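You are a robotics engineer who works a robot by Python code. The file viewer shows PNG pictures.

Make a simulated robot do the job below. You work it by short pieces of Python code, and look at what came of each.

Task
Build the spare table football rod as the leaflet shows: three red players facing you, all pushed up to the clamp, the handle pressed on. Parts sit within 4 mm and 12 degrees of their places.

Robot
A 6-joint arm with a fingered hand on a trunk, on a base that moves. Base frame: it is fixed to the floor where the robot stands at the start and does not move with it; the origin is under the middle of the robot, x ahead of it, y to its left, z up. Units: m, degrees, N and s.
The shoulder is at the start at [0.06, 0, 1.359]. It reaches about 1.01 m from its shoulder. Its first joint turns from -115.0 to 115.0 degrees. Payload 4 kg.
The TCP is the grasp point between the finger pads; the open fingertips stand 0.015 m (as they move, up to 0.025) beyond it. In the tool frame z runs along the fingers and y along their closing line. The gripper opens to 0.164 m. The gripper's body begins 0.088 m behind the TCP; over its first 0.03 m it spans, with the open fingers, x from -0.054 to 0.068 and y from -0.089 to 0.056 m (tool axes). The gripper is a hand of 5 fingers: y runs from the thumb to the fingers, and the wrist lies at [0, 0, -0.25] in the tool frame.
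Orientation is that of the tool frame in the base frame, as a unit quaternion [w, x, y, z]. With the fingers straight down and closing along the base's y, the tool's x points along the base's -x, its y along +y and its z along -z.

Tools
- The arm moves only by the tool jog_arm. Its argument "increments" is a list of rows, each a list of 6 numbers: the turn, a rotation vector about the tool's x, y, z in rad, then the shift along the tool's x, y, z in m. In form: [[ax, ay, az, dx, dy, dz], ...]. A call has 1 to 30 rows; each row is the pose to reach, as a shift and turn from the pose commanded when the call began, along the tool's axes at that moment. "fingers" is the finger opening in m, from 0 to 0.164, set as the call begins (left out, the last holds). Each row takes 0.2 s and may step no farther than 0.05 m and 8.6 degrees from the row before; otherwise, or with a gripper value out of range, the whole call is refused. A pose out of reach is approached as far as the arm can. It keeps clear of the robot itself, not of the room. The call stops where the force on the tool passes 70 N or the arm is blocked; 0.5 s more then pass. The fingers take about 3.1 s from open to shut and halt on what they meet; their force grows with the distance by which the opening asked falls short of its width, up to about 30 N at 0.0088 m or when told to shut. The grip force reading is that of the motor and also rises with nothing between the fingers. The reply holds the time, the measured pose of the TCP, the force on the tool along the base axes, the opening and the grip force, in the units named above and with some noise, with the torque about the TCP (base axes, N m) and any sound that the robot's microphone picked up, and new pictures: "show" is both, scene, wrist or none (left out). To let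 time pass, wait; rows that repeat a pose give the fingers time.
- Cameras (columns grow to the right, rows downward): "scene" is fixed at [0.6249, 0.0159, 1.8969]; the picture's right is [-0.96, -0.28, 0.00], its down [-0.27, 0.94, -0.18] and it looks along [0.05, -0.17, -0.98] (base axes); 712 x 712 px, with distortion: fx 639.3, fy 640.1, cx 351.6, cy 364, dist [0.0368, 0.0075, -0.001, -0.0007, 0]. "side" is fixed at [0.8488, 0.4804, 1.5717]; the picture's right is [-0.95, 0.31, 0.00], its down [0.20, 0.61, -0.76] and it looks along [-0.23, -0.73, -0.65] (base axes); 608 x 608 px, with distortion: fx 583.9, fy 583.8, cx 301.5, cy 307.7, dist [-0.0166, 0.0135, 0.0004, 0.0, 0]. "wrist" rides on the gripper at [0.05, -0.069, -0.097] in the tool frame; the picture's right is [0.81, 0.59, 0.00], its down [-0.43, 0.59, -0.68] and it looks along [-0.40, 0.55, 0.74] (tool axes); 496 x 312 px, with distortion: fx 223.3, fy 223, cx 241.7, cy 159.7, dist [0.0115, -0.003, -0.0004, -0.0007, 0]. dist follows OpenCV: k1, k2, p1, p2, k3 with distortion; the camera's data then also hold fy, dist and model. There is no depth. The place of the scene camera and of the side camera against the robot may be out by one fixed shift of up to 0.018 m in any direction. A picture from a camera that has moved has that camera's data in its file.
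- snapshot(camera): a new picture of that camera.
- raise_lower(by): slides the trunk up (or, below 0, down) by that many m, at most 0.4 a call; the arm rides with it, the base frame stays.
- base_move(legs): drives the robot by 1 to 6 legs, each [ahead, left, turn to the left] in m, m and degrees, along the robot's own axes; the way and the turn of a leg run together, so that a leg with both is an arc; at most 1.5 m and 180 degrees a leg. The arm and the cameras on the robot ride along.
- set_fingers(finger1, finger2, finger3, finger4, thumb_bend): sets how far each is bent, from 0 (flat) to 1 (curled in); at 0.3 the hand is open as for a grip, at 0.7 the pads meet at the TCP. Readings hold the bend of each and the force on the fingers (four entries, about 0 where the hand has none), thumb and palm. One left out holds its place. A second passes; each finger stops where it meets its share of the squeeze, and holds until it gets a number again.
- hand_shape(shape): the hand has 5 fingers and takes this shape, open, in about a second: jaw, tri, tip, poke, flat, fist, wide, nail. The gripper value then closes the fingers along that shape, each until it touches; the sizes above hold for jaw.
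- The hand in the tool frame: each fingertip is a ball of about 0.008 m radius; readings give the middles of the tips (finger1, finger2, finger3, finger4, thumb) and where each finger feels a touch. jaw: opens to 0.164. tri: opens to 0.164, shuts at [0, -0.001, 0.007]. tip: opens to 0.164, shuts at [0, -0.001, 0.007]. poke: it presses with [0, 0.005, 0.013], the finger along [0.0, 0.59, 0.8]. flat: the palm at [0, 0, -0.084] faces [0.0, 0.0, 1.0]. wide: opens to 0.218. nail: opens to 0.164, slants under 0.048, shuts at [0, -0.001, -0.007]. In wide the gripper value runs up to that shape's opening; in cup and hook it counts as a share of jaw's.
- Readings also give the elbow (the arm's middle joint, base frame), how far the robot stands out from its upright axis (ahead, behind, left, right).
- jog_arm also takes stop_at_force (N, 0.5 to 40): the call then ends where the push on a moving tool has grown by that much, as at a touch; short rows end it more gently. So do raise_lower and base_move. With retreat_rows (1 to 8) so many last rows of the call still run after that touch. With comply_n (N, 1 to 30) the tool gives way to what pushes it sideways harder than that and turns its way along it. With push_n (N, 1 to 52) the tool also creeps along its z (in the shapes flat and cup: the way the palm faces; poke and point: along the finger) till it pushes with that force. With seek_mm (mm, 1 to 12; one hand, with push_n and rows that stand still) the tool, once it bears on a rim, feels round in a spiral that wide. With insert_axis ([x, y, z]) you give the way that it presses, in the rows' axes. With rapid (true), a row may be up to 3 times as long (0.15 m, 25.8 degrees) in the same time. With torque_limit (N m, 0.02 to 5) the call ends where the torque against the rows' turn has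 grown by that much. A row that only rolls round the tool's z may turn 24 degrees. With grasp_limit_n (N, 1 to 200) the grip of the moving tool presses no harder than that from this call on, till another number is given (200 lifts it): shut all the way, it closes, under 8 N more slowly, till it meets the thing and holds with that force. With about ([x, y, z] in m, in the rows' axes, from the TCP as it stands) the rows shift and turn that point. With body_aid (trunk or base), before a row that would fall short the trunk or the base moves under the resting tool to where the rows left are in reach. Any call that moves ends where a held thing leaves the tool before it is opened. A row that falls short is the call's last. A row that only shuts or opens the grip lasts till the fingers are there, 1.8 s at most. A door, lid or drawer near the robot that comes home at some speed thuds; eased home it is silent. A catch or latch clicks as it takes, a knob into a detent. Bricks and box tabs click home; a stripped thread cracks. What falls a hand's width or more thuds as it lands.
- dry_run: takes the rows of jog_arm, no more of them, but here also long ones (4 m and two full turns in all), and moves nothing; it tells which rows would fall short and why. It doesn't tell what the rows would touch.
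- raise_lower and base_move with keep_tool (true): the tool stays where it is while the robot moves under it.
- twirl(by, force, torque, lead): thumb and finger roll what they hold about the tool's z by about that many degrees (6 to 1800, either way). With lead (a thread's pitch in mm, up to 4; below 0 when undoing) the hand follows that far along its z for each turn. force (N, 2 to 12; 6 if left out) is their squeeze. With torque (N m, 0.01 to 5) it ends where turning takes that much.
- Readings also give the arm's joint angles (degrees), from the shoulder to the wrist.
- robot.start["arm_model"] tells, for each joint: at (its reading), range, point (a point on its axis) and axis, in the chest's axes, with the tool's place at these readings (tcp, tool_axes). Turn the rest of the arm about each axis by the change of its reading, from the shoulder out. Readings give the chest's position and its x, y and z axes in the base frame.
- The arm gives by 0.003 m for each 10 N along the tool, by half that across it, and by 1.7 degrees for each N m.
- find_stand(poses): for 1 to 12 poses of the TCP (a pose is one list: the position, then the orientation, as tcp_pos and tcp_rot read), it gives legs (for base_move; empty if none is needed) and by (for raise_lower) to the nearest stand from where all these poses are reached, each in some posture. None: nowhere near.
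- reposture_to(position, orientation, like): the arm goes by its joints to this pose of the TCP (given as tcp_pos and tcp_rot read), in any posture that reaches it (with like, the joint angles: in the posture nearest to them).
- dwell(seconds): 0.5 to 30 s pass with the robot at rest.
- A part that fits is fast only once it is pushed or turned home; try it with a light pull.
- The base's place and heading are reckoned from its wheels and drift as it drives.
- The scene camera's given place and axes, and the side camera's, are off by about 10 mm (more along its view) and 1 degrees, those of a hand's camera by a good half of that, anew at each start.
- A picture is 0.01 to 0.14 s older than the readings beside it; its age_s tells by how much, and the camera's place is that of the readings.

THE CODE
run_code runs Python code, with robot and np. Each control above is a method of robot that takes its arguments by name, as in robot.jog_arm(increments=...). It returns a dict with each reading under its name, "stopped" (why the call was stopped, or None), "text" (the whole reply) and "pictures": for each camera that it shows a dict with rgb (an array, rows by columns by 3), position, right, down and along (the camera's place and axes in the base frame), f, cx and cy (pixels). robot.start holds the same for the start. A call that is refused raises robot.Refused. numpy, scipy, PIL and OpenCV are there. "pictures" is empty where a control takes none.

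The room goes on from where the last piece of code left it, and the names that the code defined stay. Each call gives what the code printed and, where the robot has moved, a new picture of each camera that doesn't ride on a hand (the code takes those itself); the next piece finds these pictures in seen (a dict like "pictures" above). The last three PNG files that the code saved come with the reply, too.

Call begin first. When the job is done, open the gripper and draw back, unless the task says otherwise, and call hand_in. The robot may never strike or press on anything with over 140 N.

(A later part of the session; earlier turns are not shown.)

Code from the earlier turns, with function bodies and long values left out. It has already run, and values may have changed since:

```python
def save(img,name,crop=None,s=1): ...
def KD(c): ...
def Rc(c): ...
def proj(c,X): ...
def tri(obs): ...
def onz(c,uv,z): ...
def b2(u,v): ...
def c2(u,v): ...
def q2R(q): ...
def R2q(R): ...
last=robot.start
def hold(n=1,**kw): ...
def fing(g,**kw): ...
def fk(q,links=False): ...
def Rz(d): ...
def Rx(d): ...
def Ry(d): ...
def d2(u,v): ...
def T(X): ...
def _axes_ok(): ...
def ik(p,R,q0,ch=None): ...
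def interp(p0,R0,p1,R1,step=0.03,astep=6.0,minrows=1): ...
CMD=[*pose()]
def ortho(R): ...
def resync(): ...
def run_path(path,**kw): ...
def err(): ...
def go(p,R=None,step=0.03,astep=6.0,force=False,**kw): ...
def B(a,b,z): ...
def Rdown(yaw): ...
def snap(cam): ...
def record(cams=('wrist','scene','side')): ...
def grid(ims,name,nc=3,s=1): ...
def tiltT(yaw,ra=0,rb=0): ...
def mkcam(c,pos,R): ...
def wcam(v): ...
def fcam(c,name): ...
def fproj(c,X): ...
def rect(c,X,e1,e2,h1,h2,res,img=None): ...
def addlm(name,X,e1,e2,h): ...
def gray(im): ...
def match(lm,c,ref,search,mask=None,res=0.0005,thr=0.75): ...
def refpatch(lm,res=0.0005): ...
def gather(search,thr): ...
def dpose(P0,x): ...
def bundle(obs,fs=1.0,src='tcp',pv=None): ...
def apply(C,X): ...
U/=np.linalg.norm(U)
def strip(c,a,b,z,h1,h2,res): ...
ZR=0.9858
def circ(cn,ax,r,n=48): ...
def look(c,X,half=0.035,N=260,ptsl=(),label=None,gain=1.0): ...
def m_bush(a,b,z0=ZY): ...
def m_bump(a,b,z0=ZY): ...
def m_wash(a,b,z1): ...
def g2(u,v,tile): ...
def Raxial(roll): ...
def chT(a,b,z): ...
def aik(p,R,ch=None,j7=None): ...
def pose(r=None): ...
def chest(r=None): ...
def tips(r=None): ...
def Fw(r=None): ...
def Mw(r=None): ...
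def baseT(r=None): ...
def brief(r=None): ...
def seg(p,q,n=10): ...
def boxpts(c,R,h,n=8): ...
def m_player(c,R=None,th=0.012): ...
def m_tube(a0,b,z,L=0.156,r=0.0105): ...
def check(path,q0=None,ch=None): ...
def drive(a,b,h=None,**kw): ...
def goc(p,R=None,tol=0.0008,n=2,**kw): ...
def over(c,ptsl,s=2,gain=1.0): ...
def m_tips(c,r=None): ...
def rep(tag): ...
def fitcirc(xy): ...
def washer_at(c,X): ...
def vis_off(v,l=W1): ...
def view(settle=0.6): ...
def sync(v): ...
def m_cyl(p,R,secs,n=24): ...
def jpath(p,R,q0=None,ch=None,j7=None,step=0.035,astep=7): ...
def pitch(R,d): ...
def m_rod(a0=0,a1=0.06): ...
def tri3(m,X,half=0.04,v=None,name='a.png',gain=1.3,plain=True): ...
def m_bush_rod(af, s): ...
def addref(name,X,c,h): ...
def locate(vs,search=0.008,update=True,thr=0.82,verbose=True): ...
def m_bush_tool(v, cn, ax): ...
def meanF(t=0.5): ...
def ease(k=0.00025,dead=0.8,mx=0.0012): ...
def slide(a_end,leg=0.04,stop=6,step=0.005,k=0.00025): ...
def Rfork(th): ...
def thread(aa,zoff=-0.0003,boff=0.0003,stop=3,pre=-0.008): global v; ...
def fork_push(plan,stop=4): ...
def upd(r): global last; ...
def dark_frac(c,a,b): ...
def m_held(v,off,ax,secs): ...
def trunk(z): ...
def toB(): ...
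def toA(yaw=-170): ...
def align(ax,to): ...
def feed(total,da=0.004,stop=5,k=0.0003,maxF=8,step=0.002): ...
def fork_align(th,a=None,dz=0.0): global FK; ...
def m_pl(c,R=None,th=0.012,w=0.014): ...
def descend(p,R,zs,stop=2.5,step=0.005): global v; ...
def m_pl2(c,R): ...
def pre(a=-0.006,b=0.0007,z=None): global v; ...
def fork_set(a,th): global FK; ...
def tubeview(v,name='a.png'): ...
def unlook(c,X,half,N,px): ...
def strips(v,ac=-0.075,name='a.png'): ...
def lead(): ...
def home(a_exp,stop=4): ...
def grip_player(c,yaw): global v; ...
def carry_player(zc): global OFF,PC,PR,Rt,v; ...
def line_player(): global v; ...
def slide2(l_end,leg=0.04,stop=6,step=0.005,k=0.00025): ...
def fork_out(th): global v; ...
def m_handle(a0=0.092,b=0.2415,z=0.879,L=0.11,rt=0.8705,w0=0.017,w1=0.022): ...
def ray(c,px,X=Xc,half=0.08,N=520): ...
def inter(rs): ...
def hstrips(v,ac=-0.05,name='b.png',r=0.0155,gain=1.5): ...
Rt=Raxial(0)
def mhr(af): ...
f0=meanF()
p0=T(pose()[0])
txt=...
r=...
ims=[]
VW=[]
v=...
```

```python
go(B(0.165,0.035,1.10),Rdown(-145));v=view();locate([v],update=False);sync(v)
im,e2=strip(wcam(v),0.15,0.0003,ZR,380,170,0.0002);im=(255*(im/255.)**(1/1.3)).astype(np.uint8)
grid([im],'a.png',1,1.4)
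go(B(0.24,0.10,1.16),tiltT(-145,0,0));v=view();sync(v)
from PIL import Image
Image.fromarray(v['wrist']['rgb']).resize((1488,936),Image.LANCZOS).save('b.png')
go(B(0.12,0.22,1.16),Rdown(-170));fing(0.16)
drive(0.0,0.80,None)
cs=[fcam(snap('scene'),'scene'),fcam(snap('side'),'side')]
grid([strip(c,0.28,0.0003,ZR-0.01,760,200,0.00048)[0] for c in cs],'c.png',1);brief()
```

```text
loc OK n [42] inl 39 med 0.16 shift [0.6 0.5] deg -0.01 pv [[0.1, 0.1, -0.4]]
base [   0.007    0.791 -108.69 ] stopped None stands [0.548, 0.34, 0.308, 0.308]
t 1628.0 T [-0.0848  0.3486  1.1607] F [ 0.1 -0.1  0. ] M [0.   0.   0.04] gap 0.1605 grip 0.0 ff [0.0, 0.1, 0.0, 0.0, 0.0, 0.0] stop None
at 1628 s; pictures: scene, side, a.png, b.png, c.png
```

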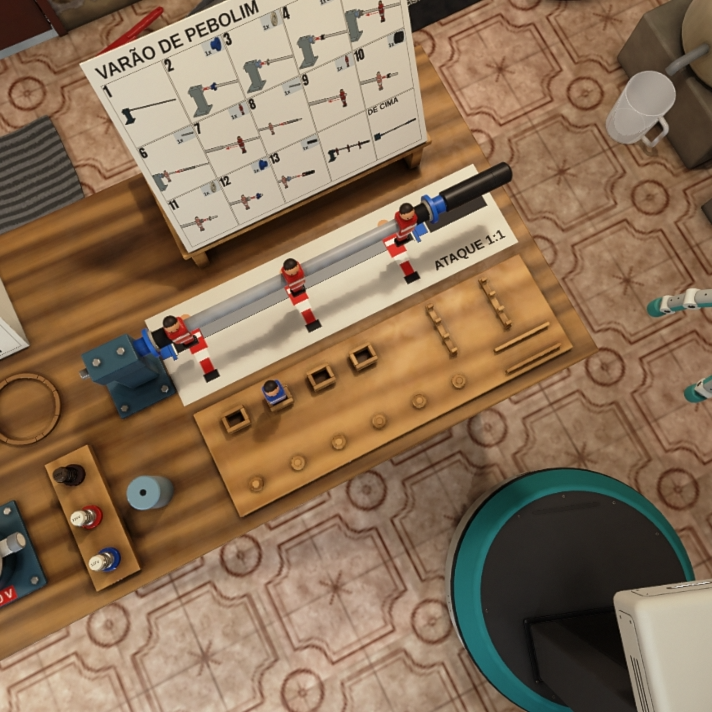

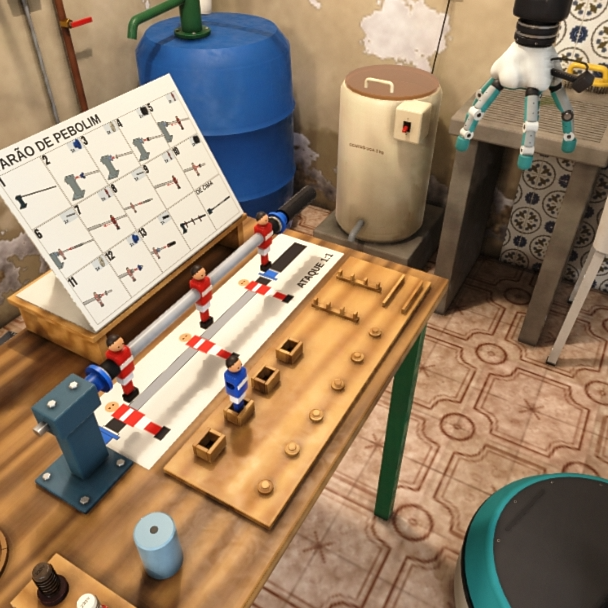

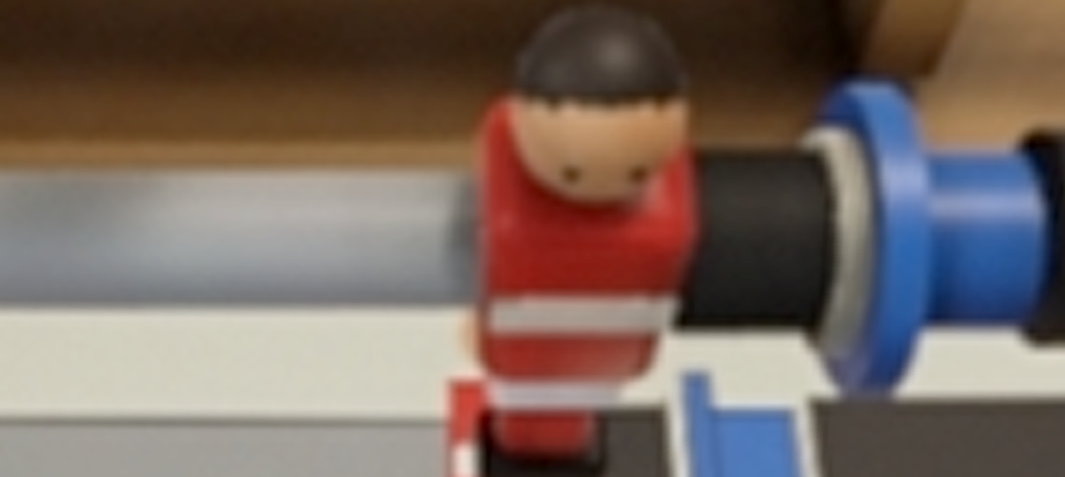

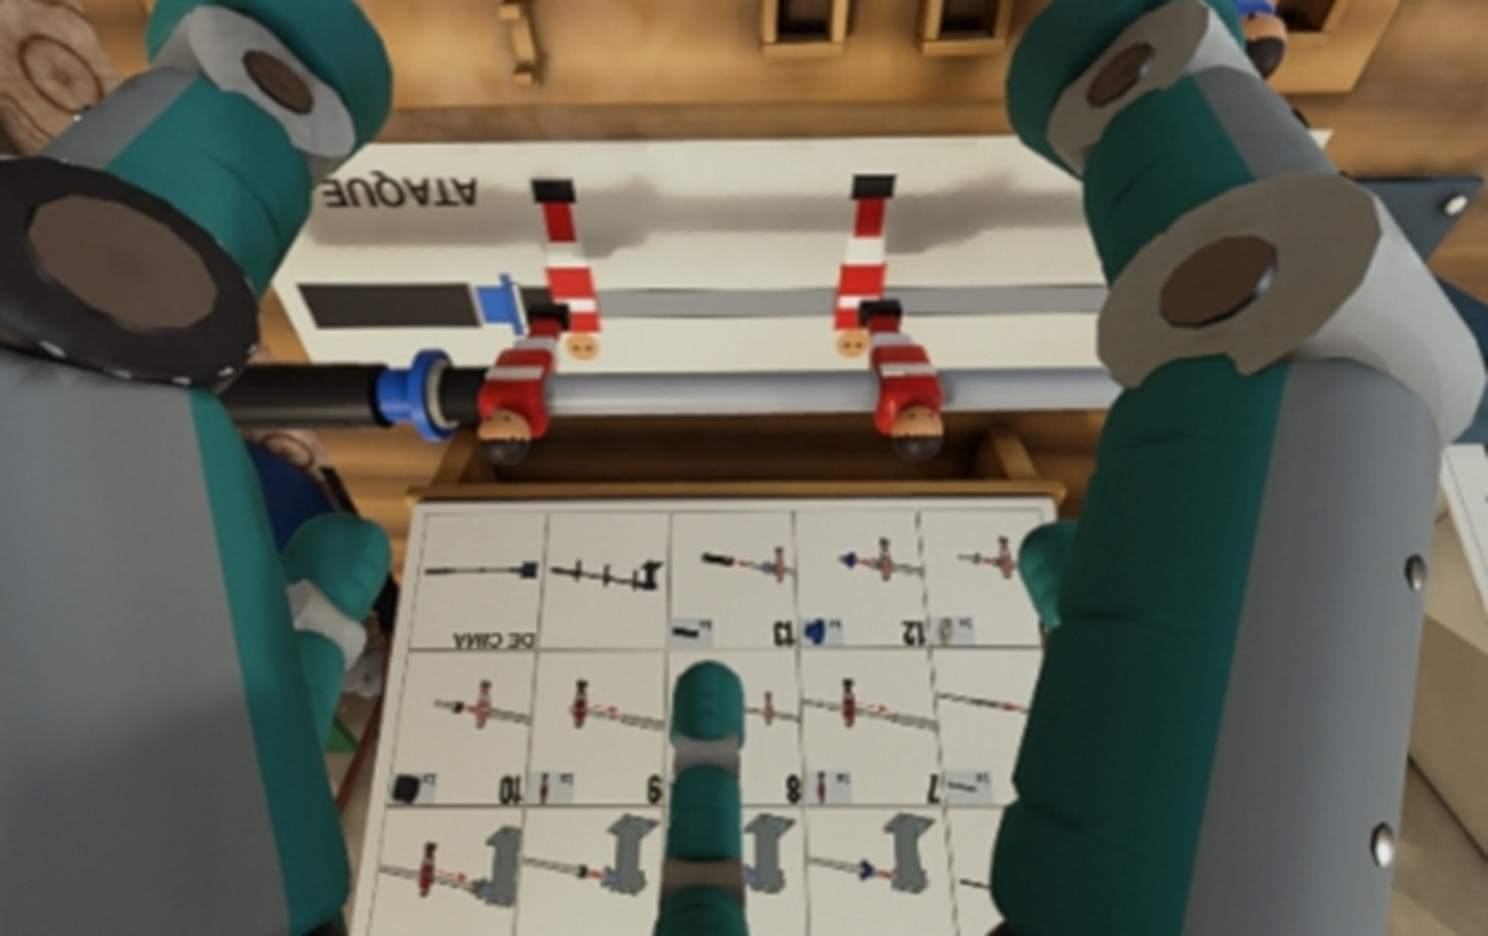

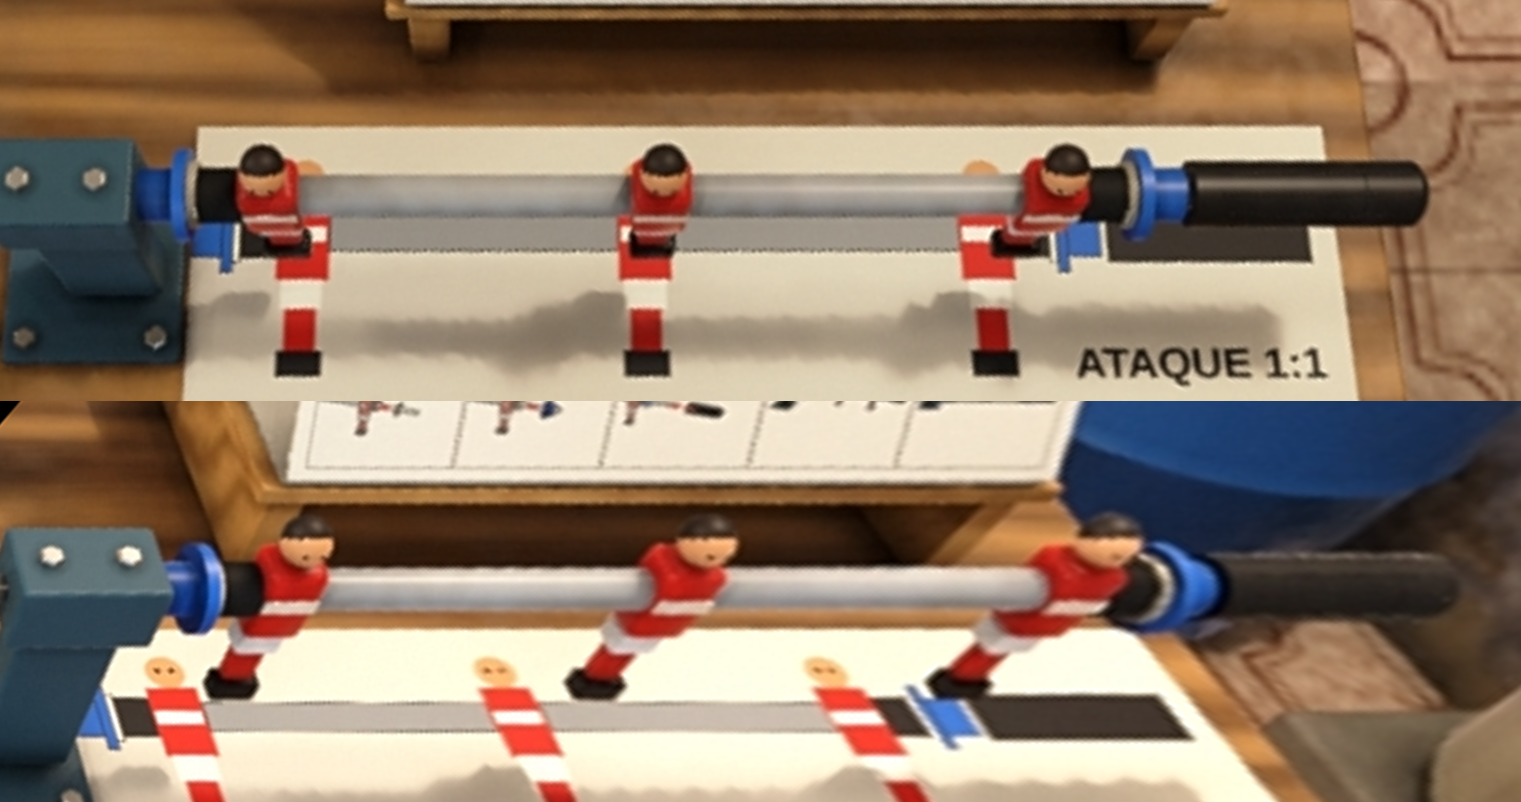

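Request:
hand_in()

```text
Handed in.
```

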